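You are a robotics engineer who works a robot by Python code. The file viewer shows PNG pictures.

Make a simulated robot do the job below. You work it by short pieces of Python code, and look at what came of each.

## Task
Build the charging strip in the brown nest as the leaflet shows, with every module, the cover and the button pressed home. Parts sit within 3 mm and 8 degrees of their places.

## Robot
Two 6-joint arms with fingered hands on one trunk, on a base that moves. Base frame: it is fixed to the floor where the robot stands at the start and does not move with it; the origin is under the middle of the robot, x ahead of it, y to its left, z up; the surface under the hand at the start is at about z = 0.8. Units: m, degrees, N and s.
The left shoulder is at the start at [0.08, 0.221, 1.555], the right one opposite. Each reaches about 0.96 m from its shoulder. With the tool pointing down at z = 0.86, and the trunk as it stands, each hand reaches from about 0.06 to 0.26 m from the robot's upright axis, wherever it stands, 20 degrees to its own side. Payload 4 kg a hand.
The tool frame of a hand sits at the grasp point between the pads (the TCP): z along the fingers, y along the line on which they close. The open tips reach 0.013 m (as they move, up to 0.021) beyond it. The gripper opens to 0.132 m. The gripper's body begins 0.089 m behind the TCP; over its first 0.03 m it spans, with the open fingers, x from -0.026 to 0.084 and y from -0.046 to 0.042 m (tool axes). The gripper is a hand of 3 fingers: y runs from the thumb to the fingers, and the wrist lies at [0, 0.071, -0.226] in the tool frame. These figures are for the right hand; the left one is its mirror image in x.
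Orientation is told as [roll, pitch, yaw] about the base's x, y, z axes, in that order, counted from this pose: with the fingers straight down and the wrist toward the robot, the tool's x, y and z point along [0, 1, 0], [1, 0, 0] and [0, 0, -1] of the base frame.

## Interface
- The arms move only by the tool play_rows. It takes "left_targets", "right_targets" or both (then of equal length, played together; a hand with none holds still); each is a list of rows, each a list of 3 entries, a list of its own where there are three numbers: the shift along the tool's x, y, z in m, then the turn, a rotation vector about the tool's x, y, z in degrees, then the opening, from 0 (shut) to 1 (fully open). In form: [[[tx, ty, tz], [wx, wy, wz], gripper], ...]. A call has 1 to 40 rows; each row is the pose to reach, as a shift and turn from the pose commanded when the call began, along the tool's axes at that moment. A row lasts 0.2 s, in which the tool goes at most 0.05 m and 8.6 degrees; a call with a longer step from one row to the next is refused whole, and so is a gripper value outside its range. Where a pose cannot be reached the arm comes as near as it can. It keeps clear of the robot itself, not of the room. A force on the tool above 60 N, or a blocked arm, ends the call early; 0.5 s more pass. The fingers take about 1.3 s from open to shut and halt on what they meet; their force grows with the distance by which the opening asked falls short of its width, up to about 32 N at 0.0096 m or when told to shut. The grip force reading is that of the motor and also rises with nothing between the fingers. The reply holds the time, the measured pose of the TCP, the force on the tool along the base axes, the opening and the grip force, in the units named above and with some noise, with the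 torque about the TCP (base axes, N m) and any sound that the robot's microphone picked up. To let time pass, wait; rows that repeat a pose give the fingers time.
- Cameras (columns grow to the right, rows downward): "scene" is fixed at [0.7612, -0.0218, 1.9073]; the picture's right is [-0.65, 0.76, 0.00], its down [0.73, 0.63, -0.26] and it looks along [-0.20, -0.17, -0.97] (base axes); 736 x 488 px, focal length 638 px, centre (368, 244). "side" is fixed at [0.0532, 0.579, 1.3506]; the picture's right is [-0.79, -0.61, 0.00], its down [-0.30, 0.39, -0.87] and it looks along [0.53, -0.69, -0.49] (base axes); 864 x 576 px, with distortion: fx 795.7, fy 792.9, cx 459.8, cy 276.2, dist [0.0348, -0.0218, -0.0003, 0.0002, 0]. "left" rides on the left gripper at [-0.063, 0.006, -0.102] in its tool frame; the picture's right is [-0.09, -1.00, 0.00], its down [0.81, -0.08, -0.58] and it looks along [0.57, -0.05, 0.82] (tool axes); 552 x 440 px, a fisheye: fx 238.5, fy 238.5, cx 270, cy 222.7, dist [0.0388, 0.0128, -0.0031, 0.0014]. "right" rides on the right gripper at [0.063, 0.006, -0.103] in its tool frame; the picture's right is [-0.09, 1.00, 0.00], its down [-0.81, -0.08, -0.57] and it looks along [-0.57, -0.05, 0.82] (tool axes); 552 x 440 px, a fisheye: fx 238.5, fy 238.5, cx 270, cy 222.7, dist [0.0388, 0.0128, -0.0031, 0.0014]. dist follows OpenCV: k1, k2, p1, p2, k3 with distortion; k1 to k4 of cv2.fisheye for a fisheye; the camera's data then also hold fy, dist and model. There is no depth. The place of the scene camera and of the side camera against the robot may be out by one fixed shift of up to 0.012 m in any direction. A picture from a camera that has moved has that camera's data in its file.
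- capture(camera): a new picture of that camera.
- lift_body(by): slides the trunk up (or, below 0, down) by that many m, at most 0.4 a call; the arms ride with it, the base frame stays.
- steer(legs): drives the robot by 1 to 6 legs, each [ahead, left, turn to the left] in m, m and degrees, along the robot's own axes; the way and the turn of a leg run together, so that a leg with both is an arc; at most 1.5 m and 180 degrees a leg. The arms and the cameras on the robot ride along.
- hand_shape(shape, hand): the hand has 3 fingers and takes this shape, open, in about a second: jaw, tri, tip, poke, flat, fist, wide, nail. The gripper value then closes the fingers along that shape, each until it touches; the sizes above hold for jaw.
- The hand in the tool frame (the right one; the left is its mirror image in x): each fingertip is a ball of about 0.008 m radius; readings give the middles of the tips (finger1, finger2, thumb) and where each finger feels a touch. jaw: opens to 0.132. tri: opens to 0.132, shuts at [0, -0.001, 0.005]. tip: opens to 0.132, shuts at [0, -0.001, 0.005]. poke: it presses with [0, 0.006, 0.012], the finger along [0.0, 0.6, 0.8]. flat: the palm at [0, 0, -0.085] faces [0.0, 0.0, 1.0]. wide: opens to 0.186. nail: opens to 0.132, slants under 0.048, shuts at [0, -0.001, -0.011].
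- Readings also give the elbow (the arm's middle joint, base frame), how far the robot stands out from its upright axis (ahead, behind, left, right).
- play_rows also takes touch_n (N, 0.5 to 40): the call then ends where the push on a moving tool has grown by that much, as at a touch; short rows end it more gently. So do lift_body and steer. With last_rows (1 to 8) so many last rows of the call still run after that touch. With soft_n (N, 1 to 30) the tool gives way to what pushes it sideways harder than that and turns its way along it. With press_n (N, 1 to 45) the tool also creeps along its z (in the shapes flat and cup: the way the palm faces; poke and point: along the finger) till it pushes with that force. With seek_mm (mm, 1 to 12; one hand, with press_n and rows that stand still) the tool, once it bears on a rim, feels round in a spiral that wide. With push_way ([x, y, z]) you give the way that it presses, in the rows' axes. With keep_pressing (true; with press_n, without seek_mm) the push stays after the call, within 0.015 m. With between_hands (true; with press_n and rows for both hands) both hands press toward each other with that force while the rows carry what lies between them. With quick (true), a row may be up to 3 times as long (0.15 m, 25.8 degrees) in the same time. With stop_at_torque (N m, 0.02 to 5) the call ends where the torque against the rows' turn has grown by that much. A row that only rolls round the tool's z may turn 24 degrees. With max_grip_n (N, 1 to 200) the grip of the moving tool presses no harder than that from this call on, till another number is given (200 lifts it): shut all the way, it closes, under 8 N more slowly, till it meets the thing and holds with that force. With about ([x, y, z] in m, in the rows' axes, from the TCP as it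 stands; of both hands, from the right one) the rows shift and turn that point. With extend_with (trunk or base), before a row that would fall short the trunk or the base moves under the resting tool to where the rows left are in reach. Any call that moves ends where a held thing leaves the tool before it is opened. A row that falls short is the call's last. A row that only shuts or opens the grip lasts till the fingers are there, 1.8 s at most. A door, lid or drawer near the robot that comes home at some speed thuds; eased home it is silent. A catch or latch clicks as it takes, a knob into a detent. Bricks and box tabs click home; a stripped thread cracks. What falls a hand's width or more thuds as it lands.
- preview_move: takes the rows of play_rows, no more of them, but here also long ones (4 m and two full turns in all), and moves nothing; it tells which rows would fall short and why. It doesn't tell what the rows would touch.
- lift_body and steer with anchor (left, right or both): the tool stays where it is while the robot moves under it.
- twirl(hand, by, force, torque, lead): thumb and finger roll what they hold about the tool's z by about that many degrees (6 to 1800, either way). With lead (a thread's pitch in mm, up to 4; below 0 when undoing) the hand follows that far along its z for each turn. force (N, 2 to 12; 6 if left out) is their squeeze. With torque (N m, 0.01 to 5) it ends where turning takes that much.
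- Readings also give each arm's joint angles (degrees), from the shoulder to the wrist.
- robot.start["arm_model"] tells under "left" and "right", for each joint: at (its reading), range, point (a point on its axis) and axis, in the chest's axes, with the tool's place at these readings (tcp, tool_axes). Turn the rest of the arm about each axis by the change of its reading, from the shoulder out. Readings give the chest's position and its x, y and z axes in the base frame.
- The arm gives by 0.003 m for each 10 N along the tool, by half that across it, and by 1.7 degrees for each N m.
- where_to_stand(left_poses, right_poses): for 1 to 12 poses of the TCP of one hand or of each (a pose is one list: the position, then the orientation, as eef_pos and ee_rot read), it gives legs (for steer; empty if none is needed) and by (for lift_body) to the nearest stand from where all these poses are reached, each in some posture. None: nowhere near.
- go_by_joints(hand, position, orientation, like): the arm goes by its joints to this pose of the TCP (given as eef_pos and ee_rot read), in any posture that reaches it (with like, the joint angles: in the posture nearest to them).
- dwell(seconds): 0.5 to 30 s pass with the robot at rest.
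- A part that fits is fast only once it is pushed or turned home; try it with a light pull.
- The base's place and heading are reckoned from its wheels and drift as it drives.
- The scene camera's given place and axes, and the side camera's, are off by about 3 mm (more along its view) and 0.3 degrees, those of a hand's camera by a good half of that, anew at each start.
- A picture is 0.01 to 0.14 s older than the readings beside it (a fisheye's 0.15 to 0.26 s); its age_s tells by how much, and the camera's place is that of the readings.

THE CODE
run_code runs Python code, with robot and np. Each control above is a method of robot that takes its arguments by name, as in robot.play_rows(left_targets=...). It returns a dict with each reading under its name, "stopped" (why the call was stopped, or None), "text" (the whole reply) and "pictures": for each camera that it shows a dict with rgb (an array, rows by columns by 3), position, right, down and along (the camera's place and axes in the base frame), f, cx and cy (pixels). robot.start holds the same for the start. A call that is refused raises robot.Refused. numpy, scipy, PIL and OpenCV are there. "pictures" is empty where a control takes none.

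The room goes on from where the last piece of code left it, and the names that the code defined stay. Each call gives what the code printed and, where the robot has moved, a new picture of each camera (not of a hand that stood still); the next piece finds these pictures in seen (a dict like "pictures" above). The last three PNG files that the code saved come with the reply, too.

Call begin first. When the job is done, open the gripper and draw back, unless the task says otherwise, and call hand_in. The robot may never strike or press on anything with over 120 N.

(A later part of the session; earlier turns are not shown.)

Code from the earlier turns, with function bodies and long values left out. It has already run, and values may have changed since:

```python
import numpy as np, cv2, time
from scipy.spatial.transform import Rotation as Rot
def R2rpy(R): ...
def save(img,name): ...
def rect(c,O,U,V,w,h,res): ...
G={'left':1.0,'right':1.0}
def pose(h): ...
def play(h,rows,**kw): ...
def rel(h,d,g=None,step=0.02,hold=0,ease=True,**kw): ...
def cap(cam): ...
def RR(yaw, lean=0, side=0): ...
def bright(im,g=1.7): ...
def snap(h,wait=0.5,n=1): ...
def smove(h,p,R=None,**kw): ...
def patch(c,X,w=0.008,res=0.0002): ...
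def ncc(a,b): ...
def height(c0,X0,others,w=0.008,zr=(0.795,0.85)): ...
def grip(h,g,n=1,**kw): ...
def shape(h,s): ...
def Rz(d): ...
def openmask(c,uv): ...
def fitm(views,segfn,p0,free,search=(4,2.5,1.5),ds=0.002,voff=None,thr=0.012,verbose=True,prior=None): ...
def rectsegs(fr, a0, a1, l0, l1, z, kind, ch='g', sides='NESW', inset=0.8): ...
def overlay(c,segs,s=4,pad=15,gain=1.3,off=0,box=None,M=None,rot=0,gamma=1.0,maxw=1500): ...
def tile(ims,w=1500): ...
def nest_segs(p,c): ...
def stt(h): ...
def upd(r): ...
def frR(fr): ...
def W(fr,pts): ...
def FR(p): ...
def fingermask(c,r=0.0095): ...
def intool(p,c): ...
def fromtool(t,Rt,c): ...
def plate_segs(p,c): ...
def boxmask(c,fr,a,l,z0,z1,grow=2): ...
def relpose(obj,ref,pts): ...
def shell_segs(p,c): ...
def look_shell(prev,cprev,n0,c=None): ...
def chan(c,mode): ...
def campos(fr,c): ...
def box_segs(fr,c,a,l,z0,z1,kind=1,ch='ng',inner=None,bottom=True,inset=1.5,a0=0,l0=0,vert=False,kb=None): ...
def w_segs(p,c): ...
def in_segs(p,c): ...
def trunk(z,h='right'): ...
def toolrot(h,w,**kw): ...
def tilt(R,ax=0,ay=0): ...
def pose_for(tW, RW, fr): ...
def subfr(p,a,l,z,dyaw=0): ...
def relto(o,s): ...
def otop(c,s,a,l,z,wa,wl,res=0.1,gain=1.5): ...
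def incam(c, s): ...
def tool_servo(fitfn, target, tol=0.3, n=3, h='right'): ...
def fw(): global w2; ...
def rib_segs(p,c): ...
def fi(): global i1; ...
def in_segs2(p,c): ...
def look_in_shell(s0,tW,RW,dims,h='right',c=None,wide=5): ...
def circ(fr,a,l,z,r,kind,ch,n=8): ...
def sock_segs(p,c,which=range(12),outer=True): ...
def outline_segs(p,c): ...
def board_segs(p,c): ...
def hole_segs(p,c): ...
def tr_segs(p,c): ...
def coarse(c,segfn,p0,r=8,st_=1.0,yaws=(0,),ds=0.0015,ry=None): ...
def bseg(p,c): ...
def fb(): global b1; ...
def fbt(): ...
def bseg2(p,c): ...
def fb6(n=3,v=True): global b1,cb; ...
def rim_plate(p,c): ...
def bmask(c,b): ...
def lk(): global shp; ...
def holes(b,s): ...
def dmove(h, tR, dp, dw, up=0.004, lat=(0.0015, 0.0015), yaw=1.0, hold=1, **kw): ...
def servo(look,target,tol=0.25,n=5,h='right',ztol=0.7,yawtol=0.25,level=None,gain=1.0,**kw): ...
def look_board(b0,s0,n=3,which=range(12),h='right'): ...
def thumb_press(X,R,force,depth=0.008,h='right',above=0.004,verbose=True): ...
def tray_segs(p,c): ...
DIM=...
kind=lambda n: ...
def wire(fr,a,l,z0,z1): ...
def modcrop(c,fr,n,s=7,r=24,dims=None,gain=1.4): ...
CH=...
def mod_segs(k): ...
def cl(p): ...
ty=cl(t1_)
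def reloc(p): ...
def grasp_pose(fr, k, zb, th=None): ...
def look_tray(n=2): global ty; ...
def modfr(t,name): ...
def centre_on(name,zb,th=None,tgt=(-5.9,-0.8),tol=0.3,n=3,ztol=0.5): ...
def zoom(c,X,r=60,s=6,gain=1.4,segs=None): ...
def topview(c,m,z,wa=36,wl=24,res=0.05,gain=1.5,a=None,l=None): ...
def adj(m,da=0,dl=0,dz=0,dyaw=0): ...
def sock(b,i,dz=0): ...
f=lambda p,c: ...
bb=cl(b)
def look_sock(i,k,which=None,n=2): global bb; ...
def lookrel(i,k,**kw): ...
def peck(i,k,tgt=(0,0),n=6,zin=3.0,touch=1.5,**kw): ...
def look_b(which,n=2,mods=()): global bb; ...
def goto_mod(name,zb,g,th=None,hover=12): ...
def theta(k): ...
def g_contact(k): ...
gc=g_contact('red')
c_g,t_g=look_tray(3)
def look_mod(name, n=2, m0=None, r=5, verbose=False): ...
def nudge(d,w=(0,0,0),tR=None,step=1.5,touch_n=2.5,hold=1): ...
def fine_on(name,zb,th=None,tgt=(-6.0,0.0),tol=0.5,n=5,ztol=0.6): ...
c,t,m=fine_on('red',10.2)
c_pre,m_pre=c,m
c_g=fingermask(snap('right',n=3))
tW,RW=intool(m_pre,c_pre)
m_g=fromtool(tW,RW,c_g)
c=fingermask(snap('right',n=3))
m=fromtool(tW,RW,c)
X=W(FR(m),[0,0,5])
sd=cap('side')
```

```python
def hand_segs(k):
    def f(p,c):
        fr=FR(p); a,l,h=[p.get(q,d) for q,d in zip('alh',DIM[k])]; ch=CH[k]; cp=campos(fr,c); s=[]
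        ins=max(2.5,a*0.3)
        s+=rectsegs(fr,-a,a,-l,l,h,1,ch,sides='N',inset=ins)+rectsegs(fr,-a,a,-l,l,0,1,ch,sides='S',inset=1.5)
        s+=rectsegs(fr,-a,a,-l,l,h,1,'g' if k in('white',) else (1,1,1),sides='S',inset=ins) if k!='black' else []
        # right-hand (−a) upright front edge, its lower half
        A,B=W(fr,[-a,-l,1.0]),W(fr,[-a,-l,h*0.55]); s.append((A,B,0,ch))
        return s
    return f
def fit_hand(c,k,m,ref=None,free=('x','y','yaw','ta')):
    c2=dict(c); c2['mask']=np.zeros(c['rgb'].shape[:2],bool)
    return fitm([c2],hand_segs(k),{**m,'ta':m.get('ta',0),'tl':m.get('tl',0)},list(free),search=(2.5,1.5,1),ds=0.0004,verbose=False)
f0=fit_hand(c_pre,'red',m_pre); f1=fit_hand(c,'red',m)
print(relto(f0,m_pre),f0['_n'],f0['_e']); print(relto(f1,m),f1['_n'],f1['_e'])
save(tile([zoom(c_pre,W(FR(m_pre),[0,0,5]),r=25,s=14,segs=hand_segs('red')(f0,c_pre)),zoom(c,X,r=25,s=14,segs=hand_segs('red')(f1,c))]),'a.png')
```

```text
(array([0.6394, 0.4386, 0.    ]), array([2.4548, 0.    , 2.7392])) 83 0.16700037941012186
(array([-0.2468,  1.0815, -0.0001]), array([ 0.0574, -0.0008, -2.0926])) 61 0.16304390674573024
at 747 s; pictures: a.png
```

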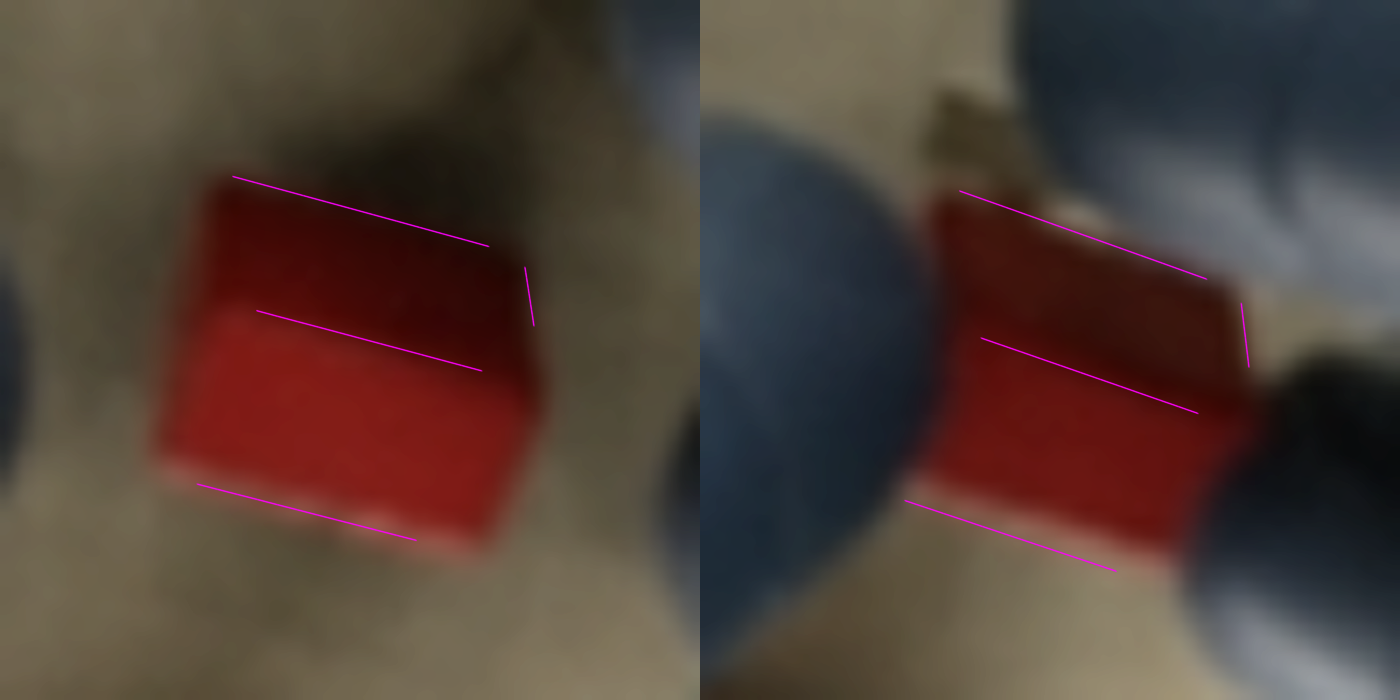

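```python
tW,RW=intool(adj(m,-0.8,0.35,0,-0.7),c); print(tW*1000)
def carry_to(i,k,dz=11):
    p0=pose('right')[0]; rel('right',[0,0,0.88-p0[2]],step=0.012)
    p,R=pose_for(tW,RW,FR(sock(bb,i,dz+3)))
    # keep the tool upright
    R=RR(R2rpy(R)[2]); p=W(FR(sock(bb,i,dz+3)),[0,0,0])-R@tW
    smove('right',np.r_[p[:2],0.88],R,step=0.03); smove('right',p,R,step=0.006,hold=1); stt('right')
def align(i,k,z,tgt=(0,-0.2),tol=0.4,n=4,**kw):
    for it in range(n+1):
        c,m,s,t,r=lookrel(i,k,**kw); e=np.r_[tgt,z]-t
        if (np.abs(e[:2]).max()<tol and abs(e[2])<1 and abs(r[2])<1.2) or it==n: return c,m,s,t,r
        if abs(e[2])<0.7: e[2]=0
        big=np.abs(e[:2]).max()>1.2; e[:2]*=1 if big else 0.7
        w=np.array([0,0,-r[2] if abs(r[2])>0.8 else 0]); O=W(FR(m),[0,0,0]); dR=Rot.from_rotvec(np.radians(w))
        d=Rz(s['yaw'])@e/1000+(dR.apply(c['tp']-O)-(c['tp']-O))
        nudge(d,w,c['tR'],touch_n=1.5)
def show_ins(c,m,s,k):
    a,l,h=DIM[k]
    save(tile([overlay(c,sock_segs(s['b'],c)+wire(FR(m),a,l,0,h),6,box=(220,140,340,260)),topview(c,m,h,a=a,l=l)]),'a.png')
    sd=cap('side'); save(zoom(sd,W(FR(m),[0,0,0]),r=45,s=9),'b.png')
carry_to(1,'red')
c,m,s,t,r=align(1,'red',6.5)
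show_ins(c,m,s,'red')
```

```text
[-6.6854  0.5103 14.755 ]
right p [ 0.4892 -0.1326  0.855 ] r [0.0, 0.1, -159.1] F [-0.2, -0.5, -0.1] M [0.03, 0.01, 0.0] op 0.007 gf 4.4 
   tips [[0.0122, 0.0073, 0.0037], [-0.0119, 0.013, 0.006], [0.0003, -0.0113, 0.0027]] touch [None, [-0.009, 0.0082, 0.0053], [-0.0031, -0.005, 0.0044]] cz 1.3909 {}
   board {'x': 482.72, 'y': -173.61, 'yaw': -5.03, 'z': 821.53, 'ta': -0.32, 'tl': 0.0} gf 5.8
  rel [-0.62  0.13 13.23] [ 0.11 -0.13 -0.23] tp [ 0.4891 -0.1326  0.8549] F [-0.7, -0.2, -0.2]
   board {'x': 483.98, 'y': -173.5, 'yaw': -5.05, 'z': 821.69, 'ta': -0.51, 'tl': 0.0} gf 3.6
  rel [ 0.02 -0.13  7.44] [ 0.18 -0.07 -0.26] tp [ 0.491  -0.1328  0.8491] F [-1.0, -0.3, 0.8]
at 757 s; pictures: scene, right, side, a.png, b.png
```

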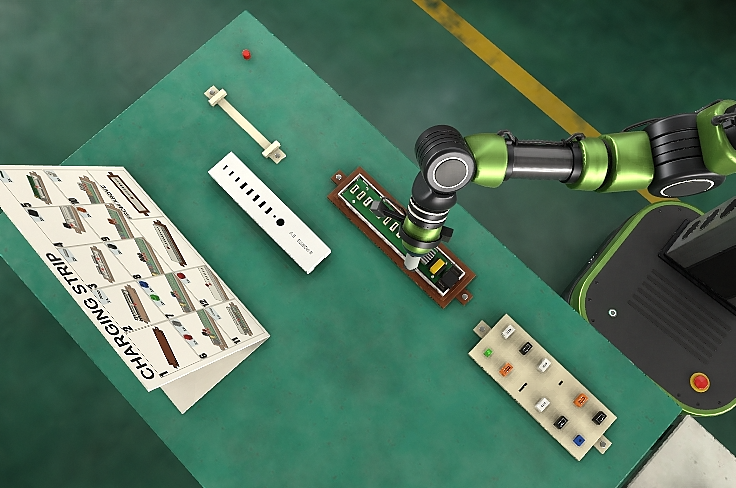

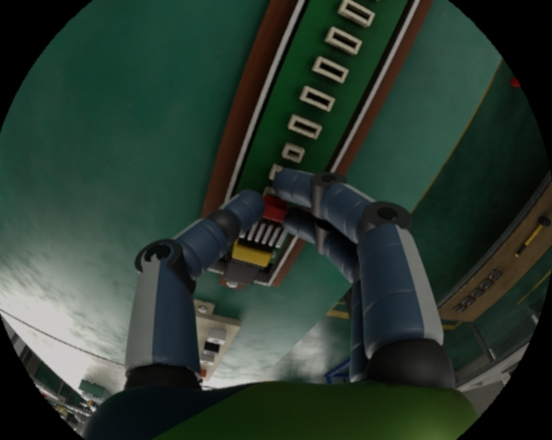

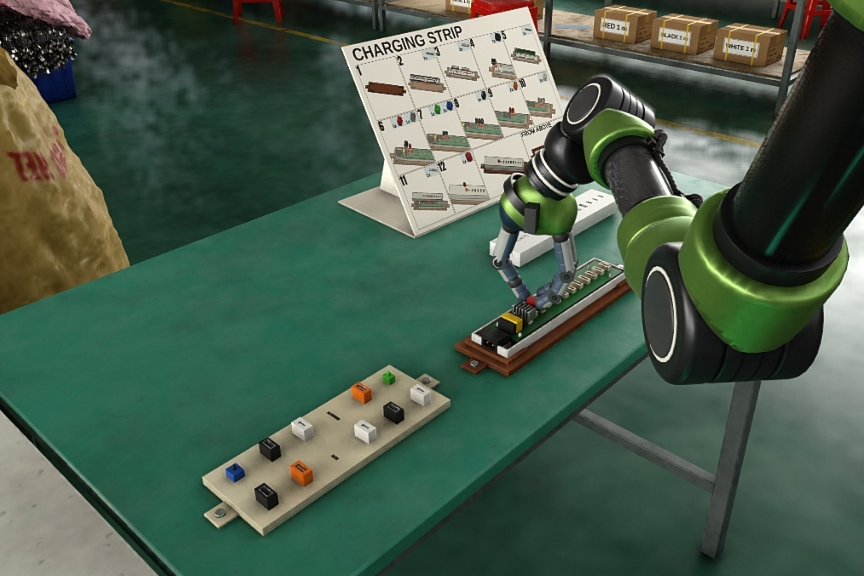

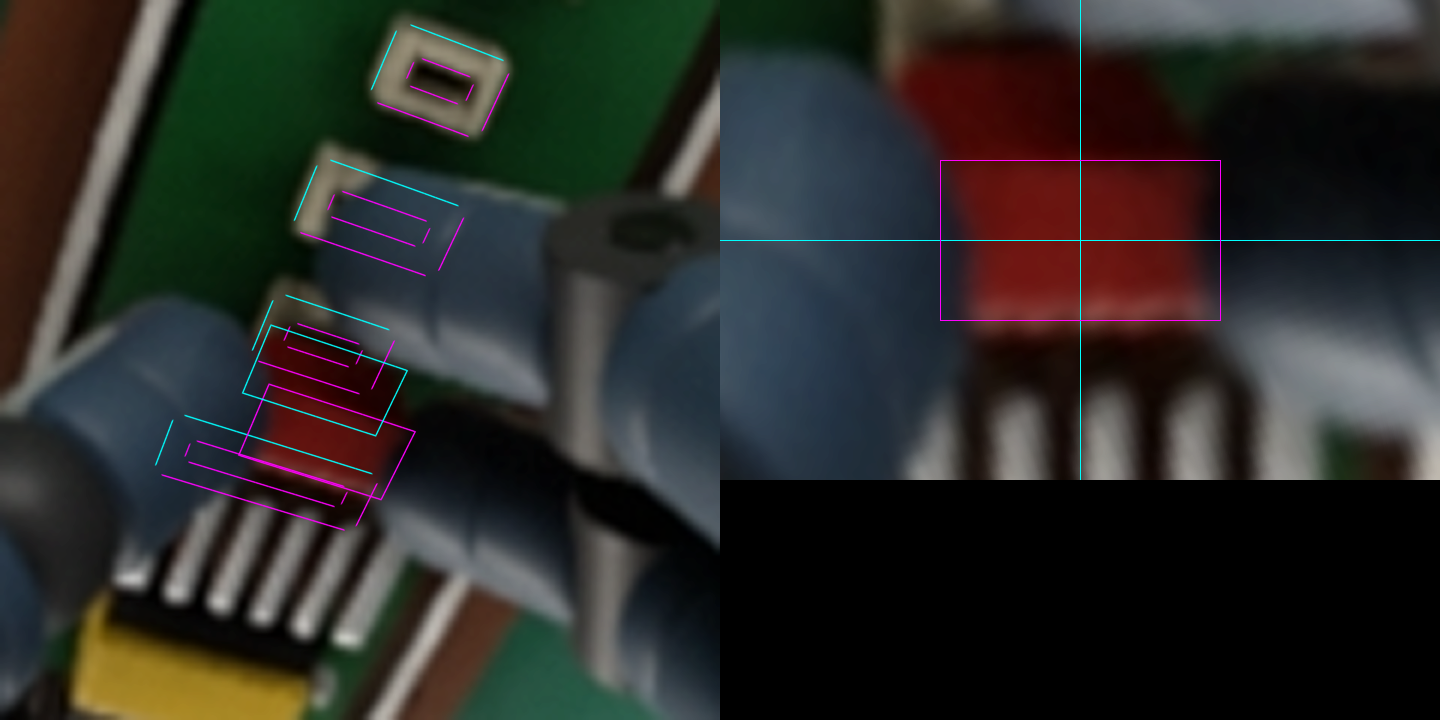

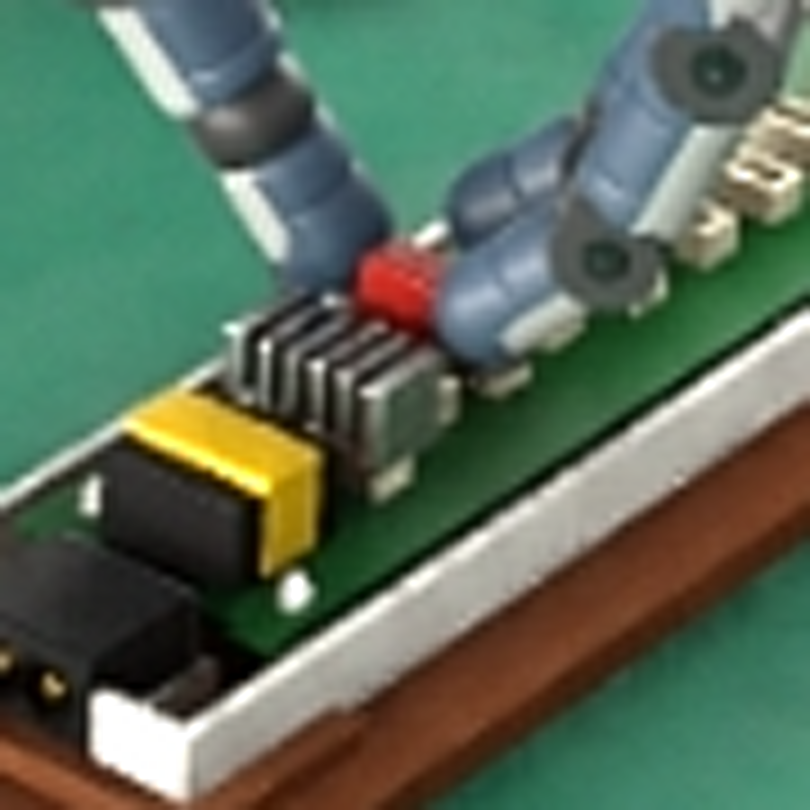

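```python
c,m,s,t,r=peck(1,'red',tgt=(0,-0.2),n=4)
stt('right'); show_ins(c,m,s,'red')
```

```text
board {'x': 484.06, 'y': -173.43, 'yaw': -5.08, 'z': 821.9, 'ta': -0.4, 'tl': 0.0} gf 1.8
  rel [ 0.01 -0.08  7.24] [ 0.18 -0.07 -0.23] tp [ 0.4911 -0.1327  0.8492] F [0.3, 0.0, -0.5]
STOPPED: stopped in row 7 (right hand): the force on the tool changed by as much as was asked; the commanded pose now lies on the row's line, as far along as the tool got
   board {'x': 482.31, 'y': -174.62, 'yaw': -5.18, 'z': 822.11, 'ta': -0.52, 'tl': 0.0} gf 5.5
  rel [-0.19 -0.32  5.72] [ 0.14 -0.1  -0.26] tp [ 0.4892 -0.1341  0.8478] F [-0.7, 0.1, -0.3]
STOPPED: stopped in row 5 (right hand): the force on the tool changed by as much as was asked; the commanded pose now lies on the row's line, as far along as the tool got
   board {'x': 483.21, 'y': -173.97, 'yaw': -5.16, 'z': 822.08, 'ta': -0.5, 'tl': 0.0} gf 1.5
  rel [ 0.1  -0.04  5.84] [ 0.15 -0.09 -0.29] tp [ 0.4904 -0.1332  0.8479] F [0.3, 0.0, 0.7]
STOPPED: stopped in row 5 (right hand): the force on the tool changed by as much as was asked; the commanded pose now lies on the row's line, as far along as the tool got
   board {'x': 482.86, 'y': -173.87, 'yaw': -5.17, 'z': 822.65, 'ta': -0.48, 'tl': 0.0} gf 1.2
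  rel [ 0.11 -0.05  6.26] [ 0.11  0.04 -0.2 ] tp [ 0.4901 -0.1331  0.8489] F [-0.7, 0.1, 1.6]
STOPPED: stopped in row 5 (right hand): the force on the tool changed by as much as was asked; the commanded pose now lies on the row's line, as far along as the tool got
   board {'x': 483.19, 'y': -173.98, 'yaw': -5.23, 'z': 821.56, 'ta': -0.33, 'tl': 0.0} gf 1.1
  rel [-0.12  0.97  6.43] [ 0.14 -0.09 -0.23] tp [ 0.4903 -0.1322  0.8481] F [0.2, -0.3, 1.1]
NOT IN
right p [ 0.4894 -0.1329  0.8489] r [-0.1, 0.1, -159.1] F [0.1, -0.2, -0.3] M [0.01, 0.02, 0.0] op 0.0063 gf 1.2 
   tips [[0.0109, 0.0101, 0.0042], [-0.012, 0.0127, 0.0058], [0.0003, -0.0128, 0.0039]] touch [None, [-0.009, 0.0071, 0.0059], [-0.0027, -0.0058, 0.0051]] cz 1.3909 {}
at 772 s; pictures: scene, side, a.png, b.png
```

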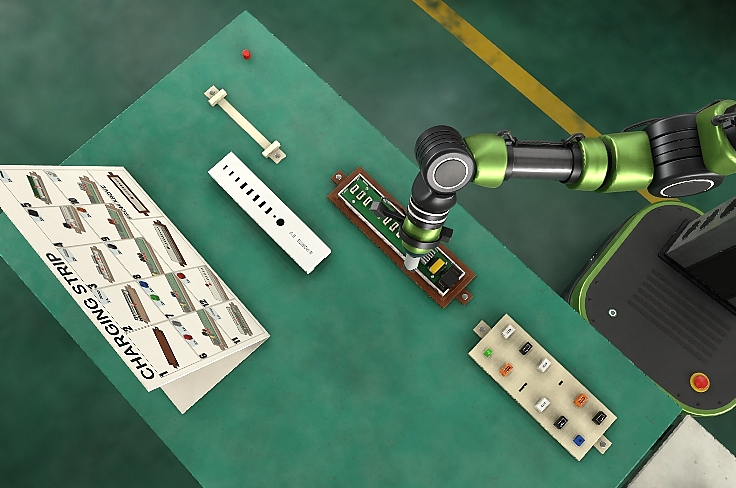

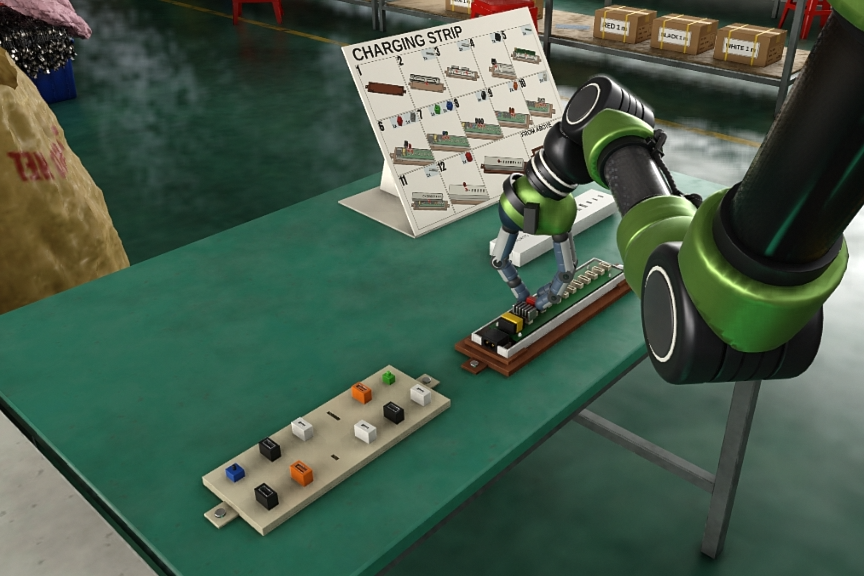

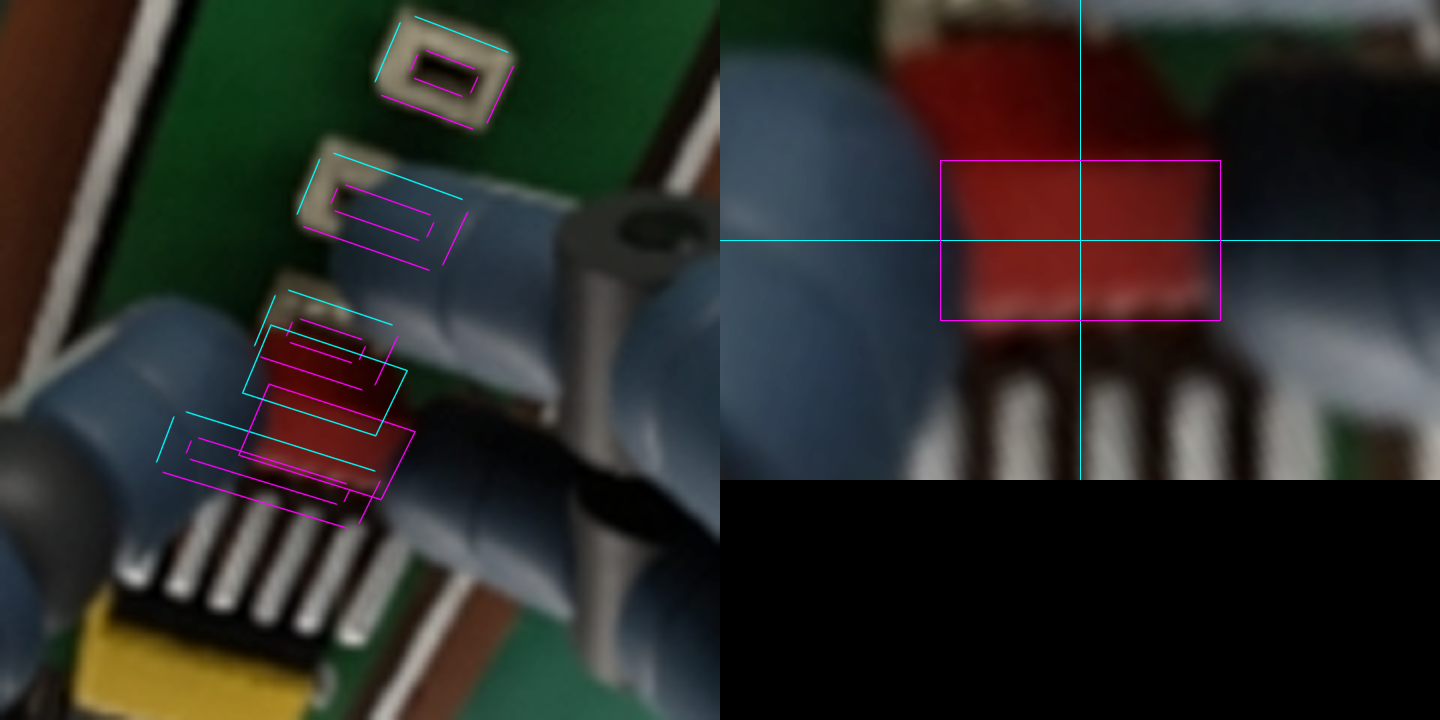

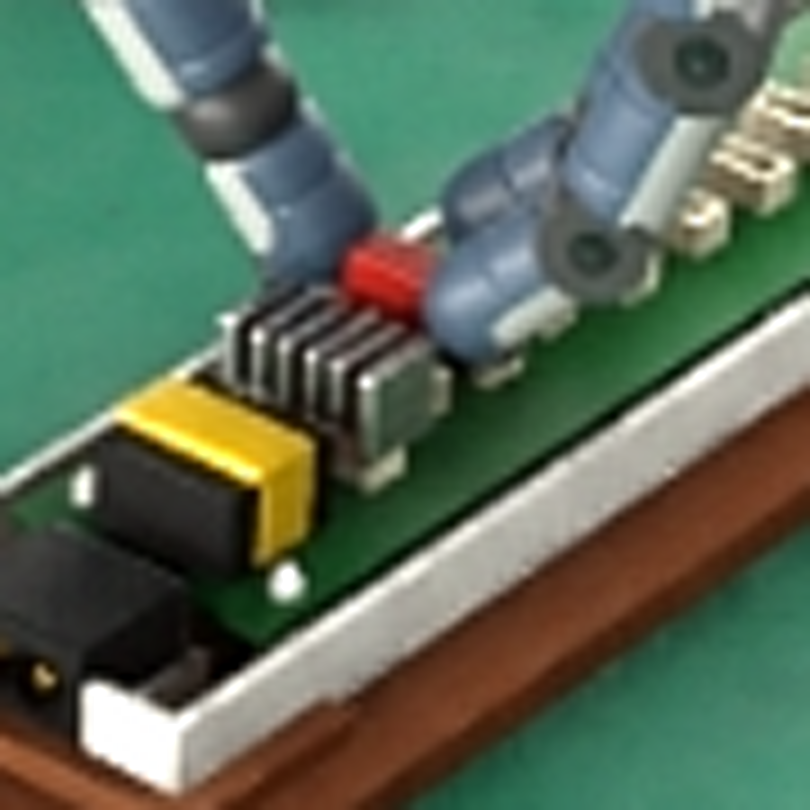

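```python
grip('right',0.0,n=1,max_grip_n=4); upd(robot.dwell(seconds=0.6)); stt('right')
rel('right',[0,0,0.012],step=0.003,hold=1)
c,m,s,t,r=lookrel(1,'red',n=4); stt('right')
show_ins(c,m,s,'red')
```

```text
right p [ 0.4903 -0.1335  0.849 ] r [0.0, 0.1, -159.1] F [0.47, -0.2, 0.22] M [0.0, -0.01, -0.01] op 0.0068 gf 4.2 
   tips [[0.0121, 0.0076, 0.0042], [-0.0124, 0.0127, 0.0057], [0.0002, -0.0118, 0.0037]] touch [None, [-0.0092, 0.0086, 0.0051], [-0.0029, -0.0051, 0.0043]] cz 1.3909 {}
   board {'x': 482.72, 'y': -172.81, 'yaw': -5.18, 'z': 821.87, 'ta': -0.27, 'tl': 0.0} gf 4.3
  rel [ 0.59 -0.44 18.67] [ 0.16  0.01 -0.23] tp [ 0.4904 -0.1325  0.8607] F [-0.2, -0.5, -0.5]
right p [ 0.4904 -0.1325  0.8607] r [0.0, 0.1, -159.1] F [-0.2, -0.5, -0.5] M [0.01, -0.01, 0.0] op 0.0068 gf 4.3 
   tips [[0.0121, 0.0076, 0.0042], [-0.0124, 0.0127, 0.0057], [0.0002, -0.0118, 0.0037]] touch None cz 1.3909 {}
at 776 s; pictures: scene, right, side, a.png, b.png
```

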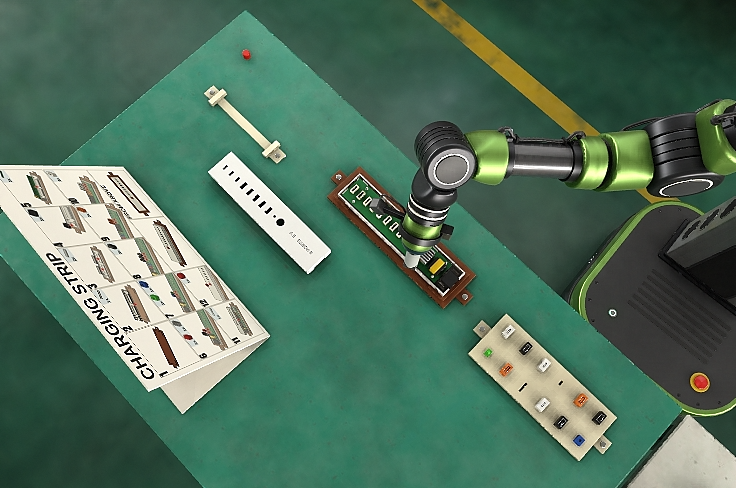

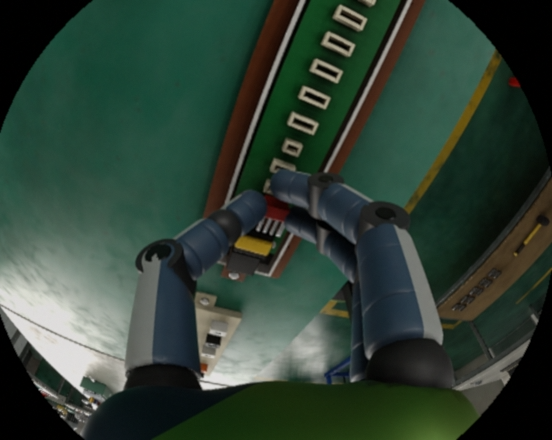

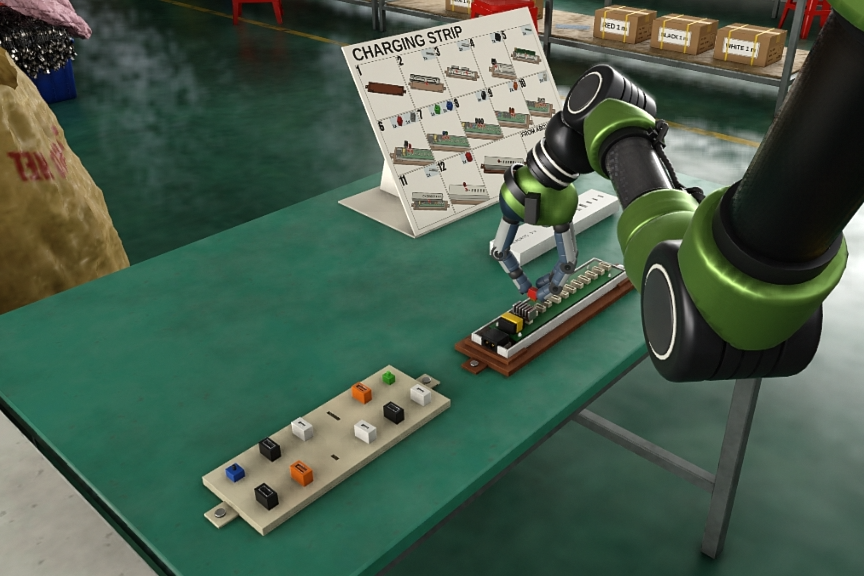

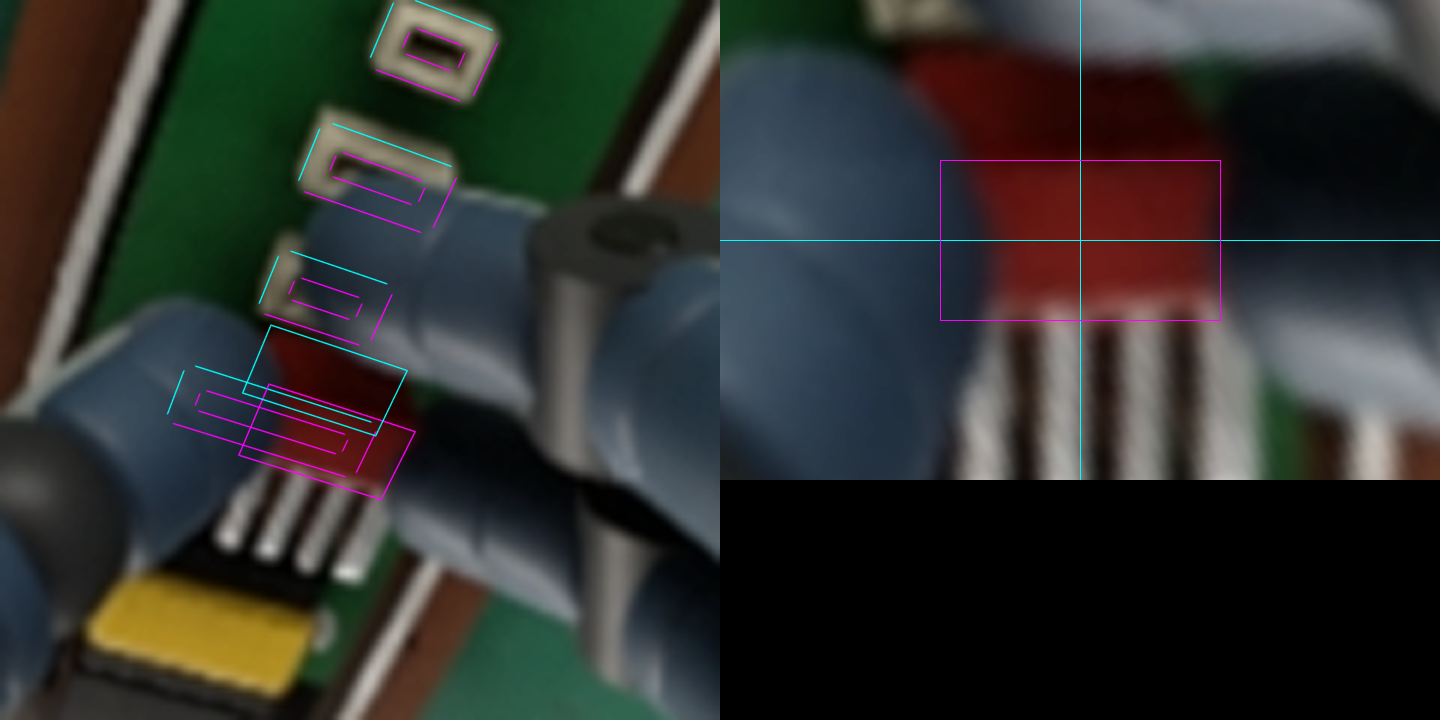

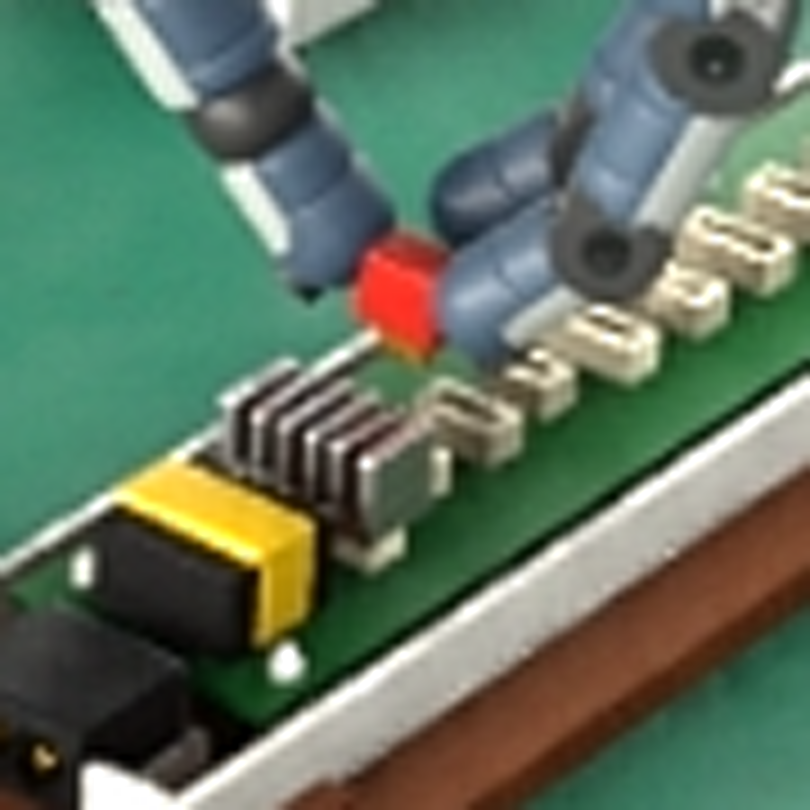

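```python
def wireview(c,m,k,res=0.04,wa=26,wl=22,gain=1.8):
    a,l,h=DIM[k]; fr=FR(m); R=frR(fr); O=W(fr,[wa/2,-wl/2-3,h])
    im=np.ascontiguousarray(bright(rect(c,O,-R[:,0],R[:,1],wa/1000,wl/1000,res/1000),gain).astype(np.uint8))
    cp=campos(fr,c)
    def P(A,L,Z):
        s=(cp[2]-h)/(cp[2]-Z); x=cp[0]+(A-cp[0])*s; y=cp[1]+(L-cp[1])*s
        return (int(round((wa/2-x)/res)),int(round((y+wl/2+3)/res)))
    for A,B in [((a,-l,h),(-a,-l,h)),((a,l,h),(-a,l,h)),((a,-l,h),(a,l,h)),((-a,-l,h),(-a,l,h)),((a,-l,0),(-a,-l,0)),((a,-l,0),(a,-l,h)),((-a,-l,0),(-a,-l,h))]:
        cv2.line(im,P(*A),P(*B),(0,255,255),1)
    return im
m2=adj(m,-0.8,0.2,-1.2,4.5)
save(tile([wireview(c_pre,adj(m_pre,0.1,0,0,3),'red'),wireview(c,m2,'red')]),'a.png')
```

```text
at 776 s; pictures: a.png
```

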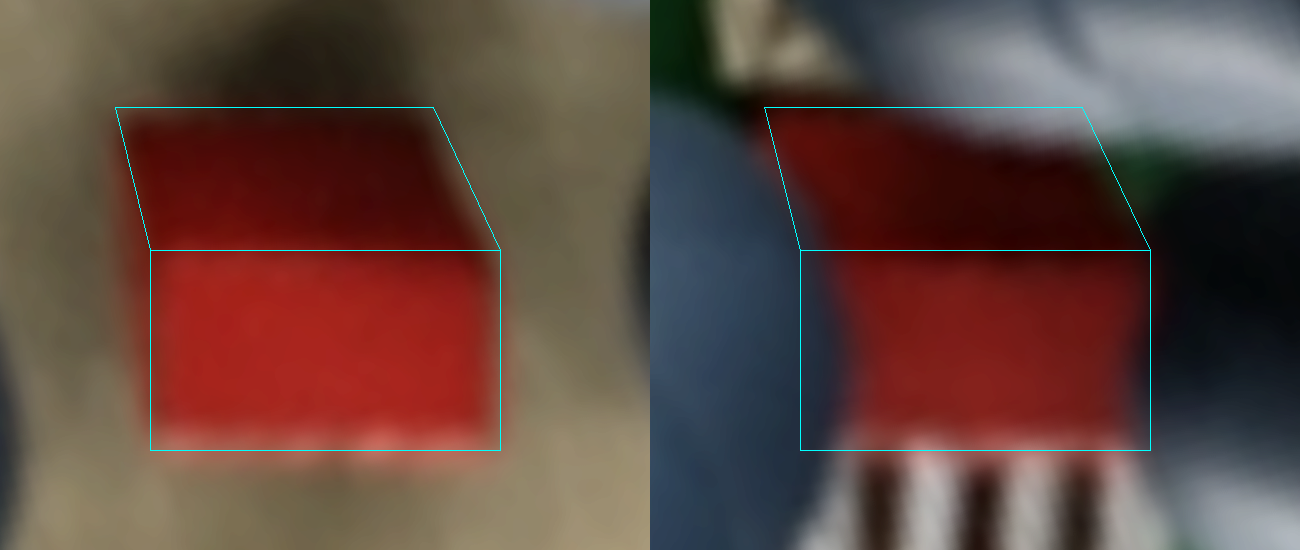

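```python
tW,RW=intool(adj(m2,-0.1,-0.3,0,0),c); print(tW*1000)
def peck(i,k,tgts=((0,-0.1),),n=6,zin=3.0,touch=1.2,**kw):
    c,m,s,t,r=lookrel(i,k,**kw)
    for it in range(n):
        rel('right',[0,0,-max(t[2]+1.0,1.5)/1000],step=0.0006,ease=False,touch_n=touch)
        c,m,s,t,r=lookrel(i,k,**kw)
        if t[2]<zin: print('IN'); return c,m,s,t,r
        if it==n-1: break
        d=Rz(s['yaw'])@np.r_[np.array(tgts[(it+1)%len(tgts)])-t[:2],0]/1000
        rel('right',[0,0,0.0012]); rel('right',d*0.8,hold=1); t=t+[0,0,1.2]
    print('NOT IN'); return c,m,s,t,r
c,m,s,t,r=align(1,'red',6.3,tgt=(0,-0.1))
c,m,s,t,r=peck(1,'red',tgts=((0,-0.1),(0,-0.7),(0,0.5)),n=3)
stt('right'); show_ins(c,m,s,'red'); save(wireview(c,m,'red'),'c.png')
```

```text
[-6.9758  1.3402 15.9574]
   board {'x': 483.01, 'y': -172.92, 'yaw': -5.18, 'z': 821.49, 'ta': -0.29, 'tl': 0.0} gf 4.4
  rel [-0.8  -0.37 17.96] [0.17 0.01 4.27] tp [ 0.4902 -0.1324  0.8608] F [0.4, 0.3, 0.3]
   board {'x': 483.0, 'y': -173.39, 'yaw': -5.24, 'z': 822.82, 'ta': -0.25, 'tl': 0.0} gf 4.2
  rel [ 0.34 -0.25  6.49] [ 0.13 -0.15  0.37] tp [ 0.4909 -0.1331  0.8507] F [-0.6, -0.2, 1.0]
   board {'x': 483.1, 'y': -173.4, 'yaw': -5.26, 'z': 822.73, 'ta': -0.14, 'tl': 0.0} gf 3.9
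  rel [ 0.33 -0.33  6.48] [ 0.13 -0.16  0.39] tp [ 0.491  -0.1332  0.8507] F [0.1, 0.3, -1.1]
STOPPED: stopped in row 7 (right hand): the force on the tool changed by as much as was asked; the commanded pose now lies on the row's line, as far along as the tool got
   board {'x': 482.84, 'y': -174.94, 'yaw': -5.25, 'z': 822.04, 'ta': -0.23, 'tl': 0.0} gf 3.7
  rel [-0.3  -0.35  4.75] [ 0.16 -0.16  0.38] tp [ 0.4901 -0.1347  0.8482] F [0.4, 0.6, -0.8]
STOPPED: stopped in row 6 (right hand): the force on the tool changed by as much as was asked; the commanded pose now lies on the row's line, as far along as the tool got
   board {'x': 482.01, 'y': -173.4, 'yaw': -5.26, 'z': 823.02, 'ta': -0.19, 'tl': 0.0} gf 3.7
  rel [-0.06 -0.66  4.34] [ 0.17 -0.16  0.4 ] tp [ 0.4895 -0.1335  0.8488] F [-0.2, 0.5, 0.6]
STOPPED: stopped in row 5 (right hand): the force on the tool changed by as much as was asked; the commanded pose now lies on the row's line, as far along as the tool got
   board {'x': 483.06, 'y': -174.21, 'yaw': -5.24, 'z': 822.41, 'ta': -0.32, 'tl': 0.0} gf 4.1
  rel [-0.24  0.98  4.24] [ 0.02 -0.14  0.39] tp [ 0.4905 -0.1326  0.848 ] F [0.4, -0.2, 0.4]
NOT IN
right p [ 0.4905 -0.1326  0.848 ] r [-0.1, 0.0, -163.1] F [0.4, -0.2, 0.4] M [0.01, -0.01, 0.0] op 0.0054 gf 4.1 
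   tips [[0.0121, 0.0076, 0.0042], [-0.0115, 0.0122, 0.0051], [0.0002, -0.0118, 0.0037]] touch None cz 1.3909 {}
at 789 s; pictures: scene, right, side, a.png, b.png, c.png
```

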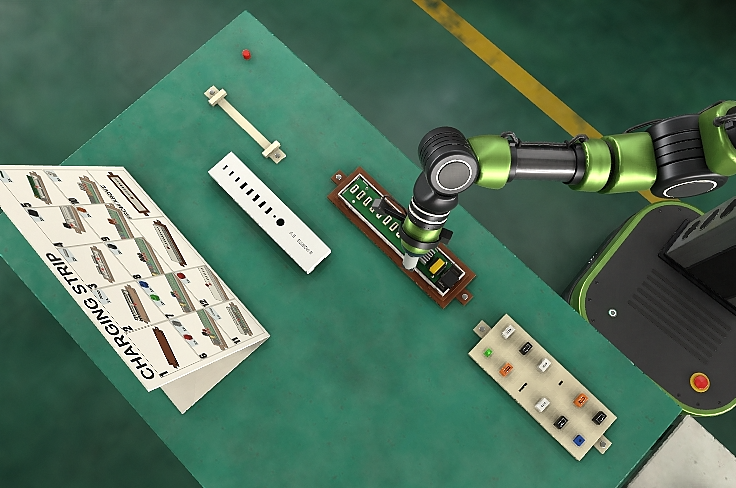

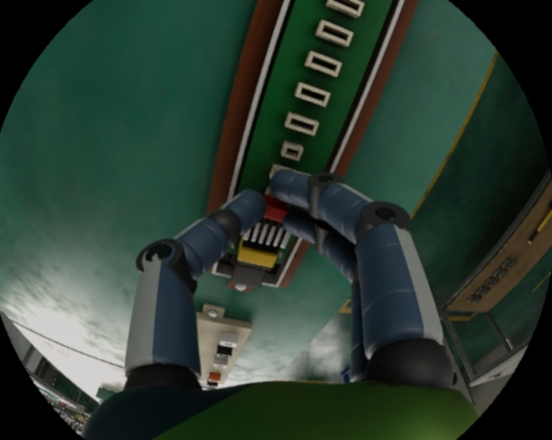

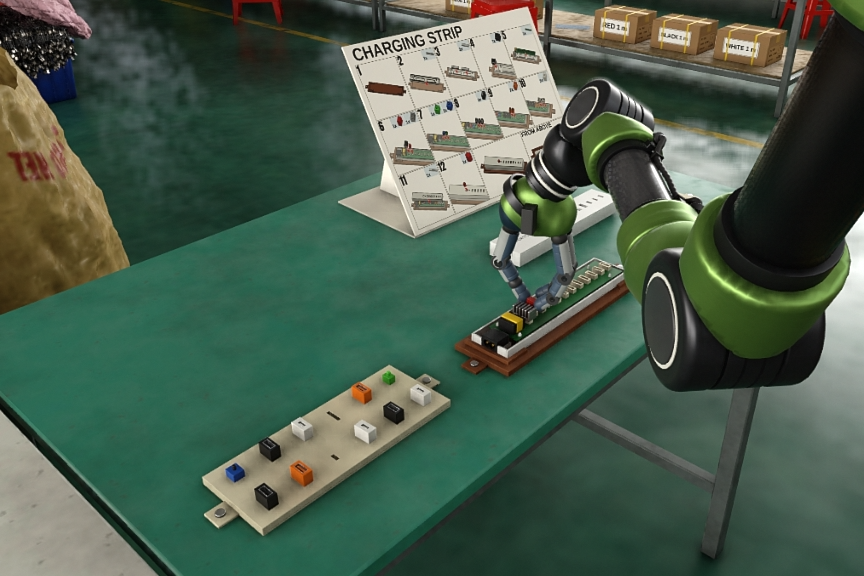

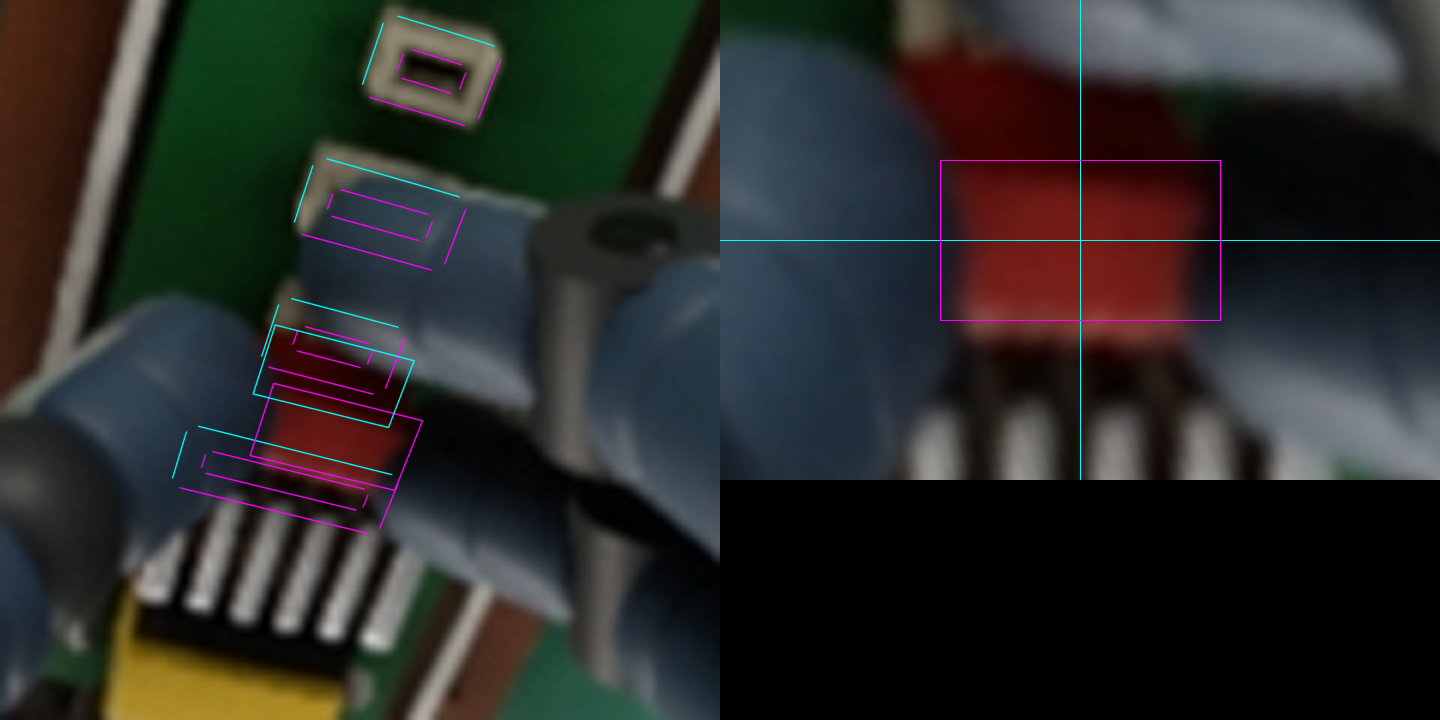

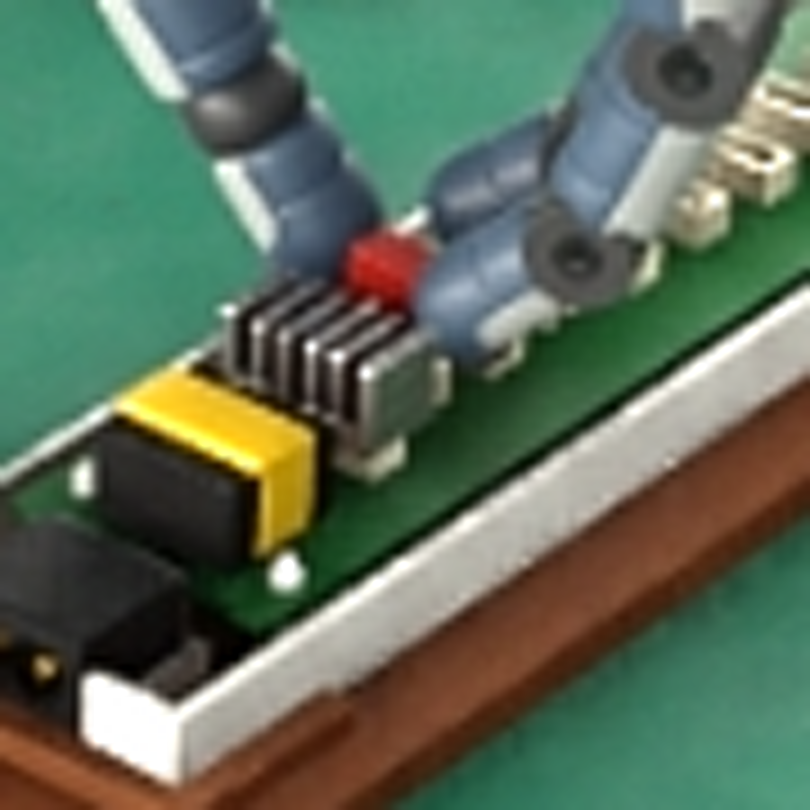

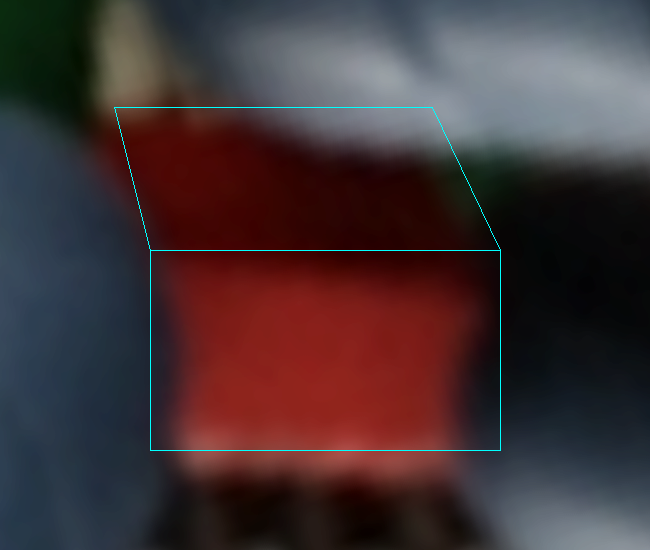

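```python
tW,RW=intool(adj(m,0.75,0.55,0,-2),c)
rel('right',[0,0,0.0012])
c,m,s,t,r=align(1,'red',5.5,tgt=(0,-0.2),tol=0.5,n=2)
def spiral(rmax=0.9,turns=3,n=30,press=1.5,lead=3):
    rows=[[[0,0,0],[0,0,0],float(G['right'])]]*lead
    for j in range(n):
        u=(j+1)/n; rr=rmax*min(1,1.6*u)*(1 if u<0.85 else (1-u)/0.15)/1000; a=2*np.pi*turns*u
        rows.append([[float(rr*np.cos(a)),float(rr*np.sin(a)),0],[0,0,0],float(G['right'])])
    return play('right',rows,press_n=press)
r_=spiral(); print(r_['text'][:600])
c,m,s,t,r=lookrel(1,'red',n=3)
stt('right'); show_ins(c,m,s,'red'); save(wireview(c,m,'red'),'c.png')
```

```text
board {'x': 483.03, 'y': -174.23, 'yaw': -5.31, 'z': 822.64, 'ta': -0.08, 'tl': 0.0} gf 3.9
  rel [0.61 1.09 4.12] [ 0.02 -0.13 -1.54] tp [ 0.4906 -0.1331  0.8483] F [-0.3, 0.0, 0.5]
   board {'x': 483.58, 'y': -174.0, 'yaw': -5.23, 'z': 821.11, 'ta': -0.11, 'tl': 0.0} gf 4.5
  rel [ 0.09 -0.21  5.99] [ 0.16 -0.08 -0.41] tp [ 0.4906 -0.1341  0.8486] F [-0.8, -0.2, 0.3]
time_s: 797.6
left_eef_pos: [0.8544, 1.0816, 1.4031]
left_ee_rot: [-1.2, -75.0, 30.3]
left_force: [0.7, -0.1, -0.5]
left_moment: [0.0, 0.02, -0.01]
left_opening: 0.1322
left_grasp_force: 0.0
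left_shape: jaw
left_fingertips: [[-0.0128, 0.0738, 0.0052], [0.0117, 0.0736, 0.005], [0.0003, -0.0756, 0.0034]]
left_joint angles: [30.4, 78.8, 0.0, 48.3, 0.4, -91.9, 0.1]
left_elbow: [0.4188, 0.8391, 1.3539]
right_eef_pos: [0.4902, -0.1336, 0.8477]
right_ee_rot: [0.0, -0.1, -162.0]
right_force: [0.2, 0.2, 0.5]
right_moment: [0.02, -0.02, 0.01]
right_opening: 0.006
right_grasp_force: 4.3
right_shape: jaw

   board {'x': 482.91, 'y': -174.19, 'yaw': -5.17, 'z': 822.51, 'ta': -0.3, 'tl': 0.0} gf 4.4
  rel [0.43 0.17 3.85] [ 0.09  0.06 -0.46] tp [ 0.4903 -0.1339  0.8477] F [-0.3, 0.8, 1.4]
right p [ 0.4903 -0.1339  0.8477] r [0.0, -0.1, -161.9] F [-0.3, 0.8, 1.4] M [0.03, 0.02, 0.01] op 0.006 gf 4.4 
   tips [[0.0121, 0.0076, 0.0042], [-0.0122, 0.0133, 0.0054], [-0.0001, -0.011, 0.0048]] touch None cz 1.3909 {}
at 798 s; pictures: scene, side, a.png, b.png, c.png
```

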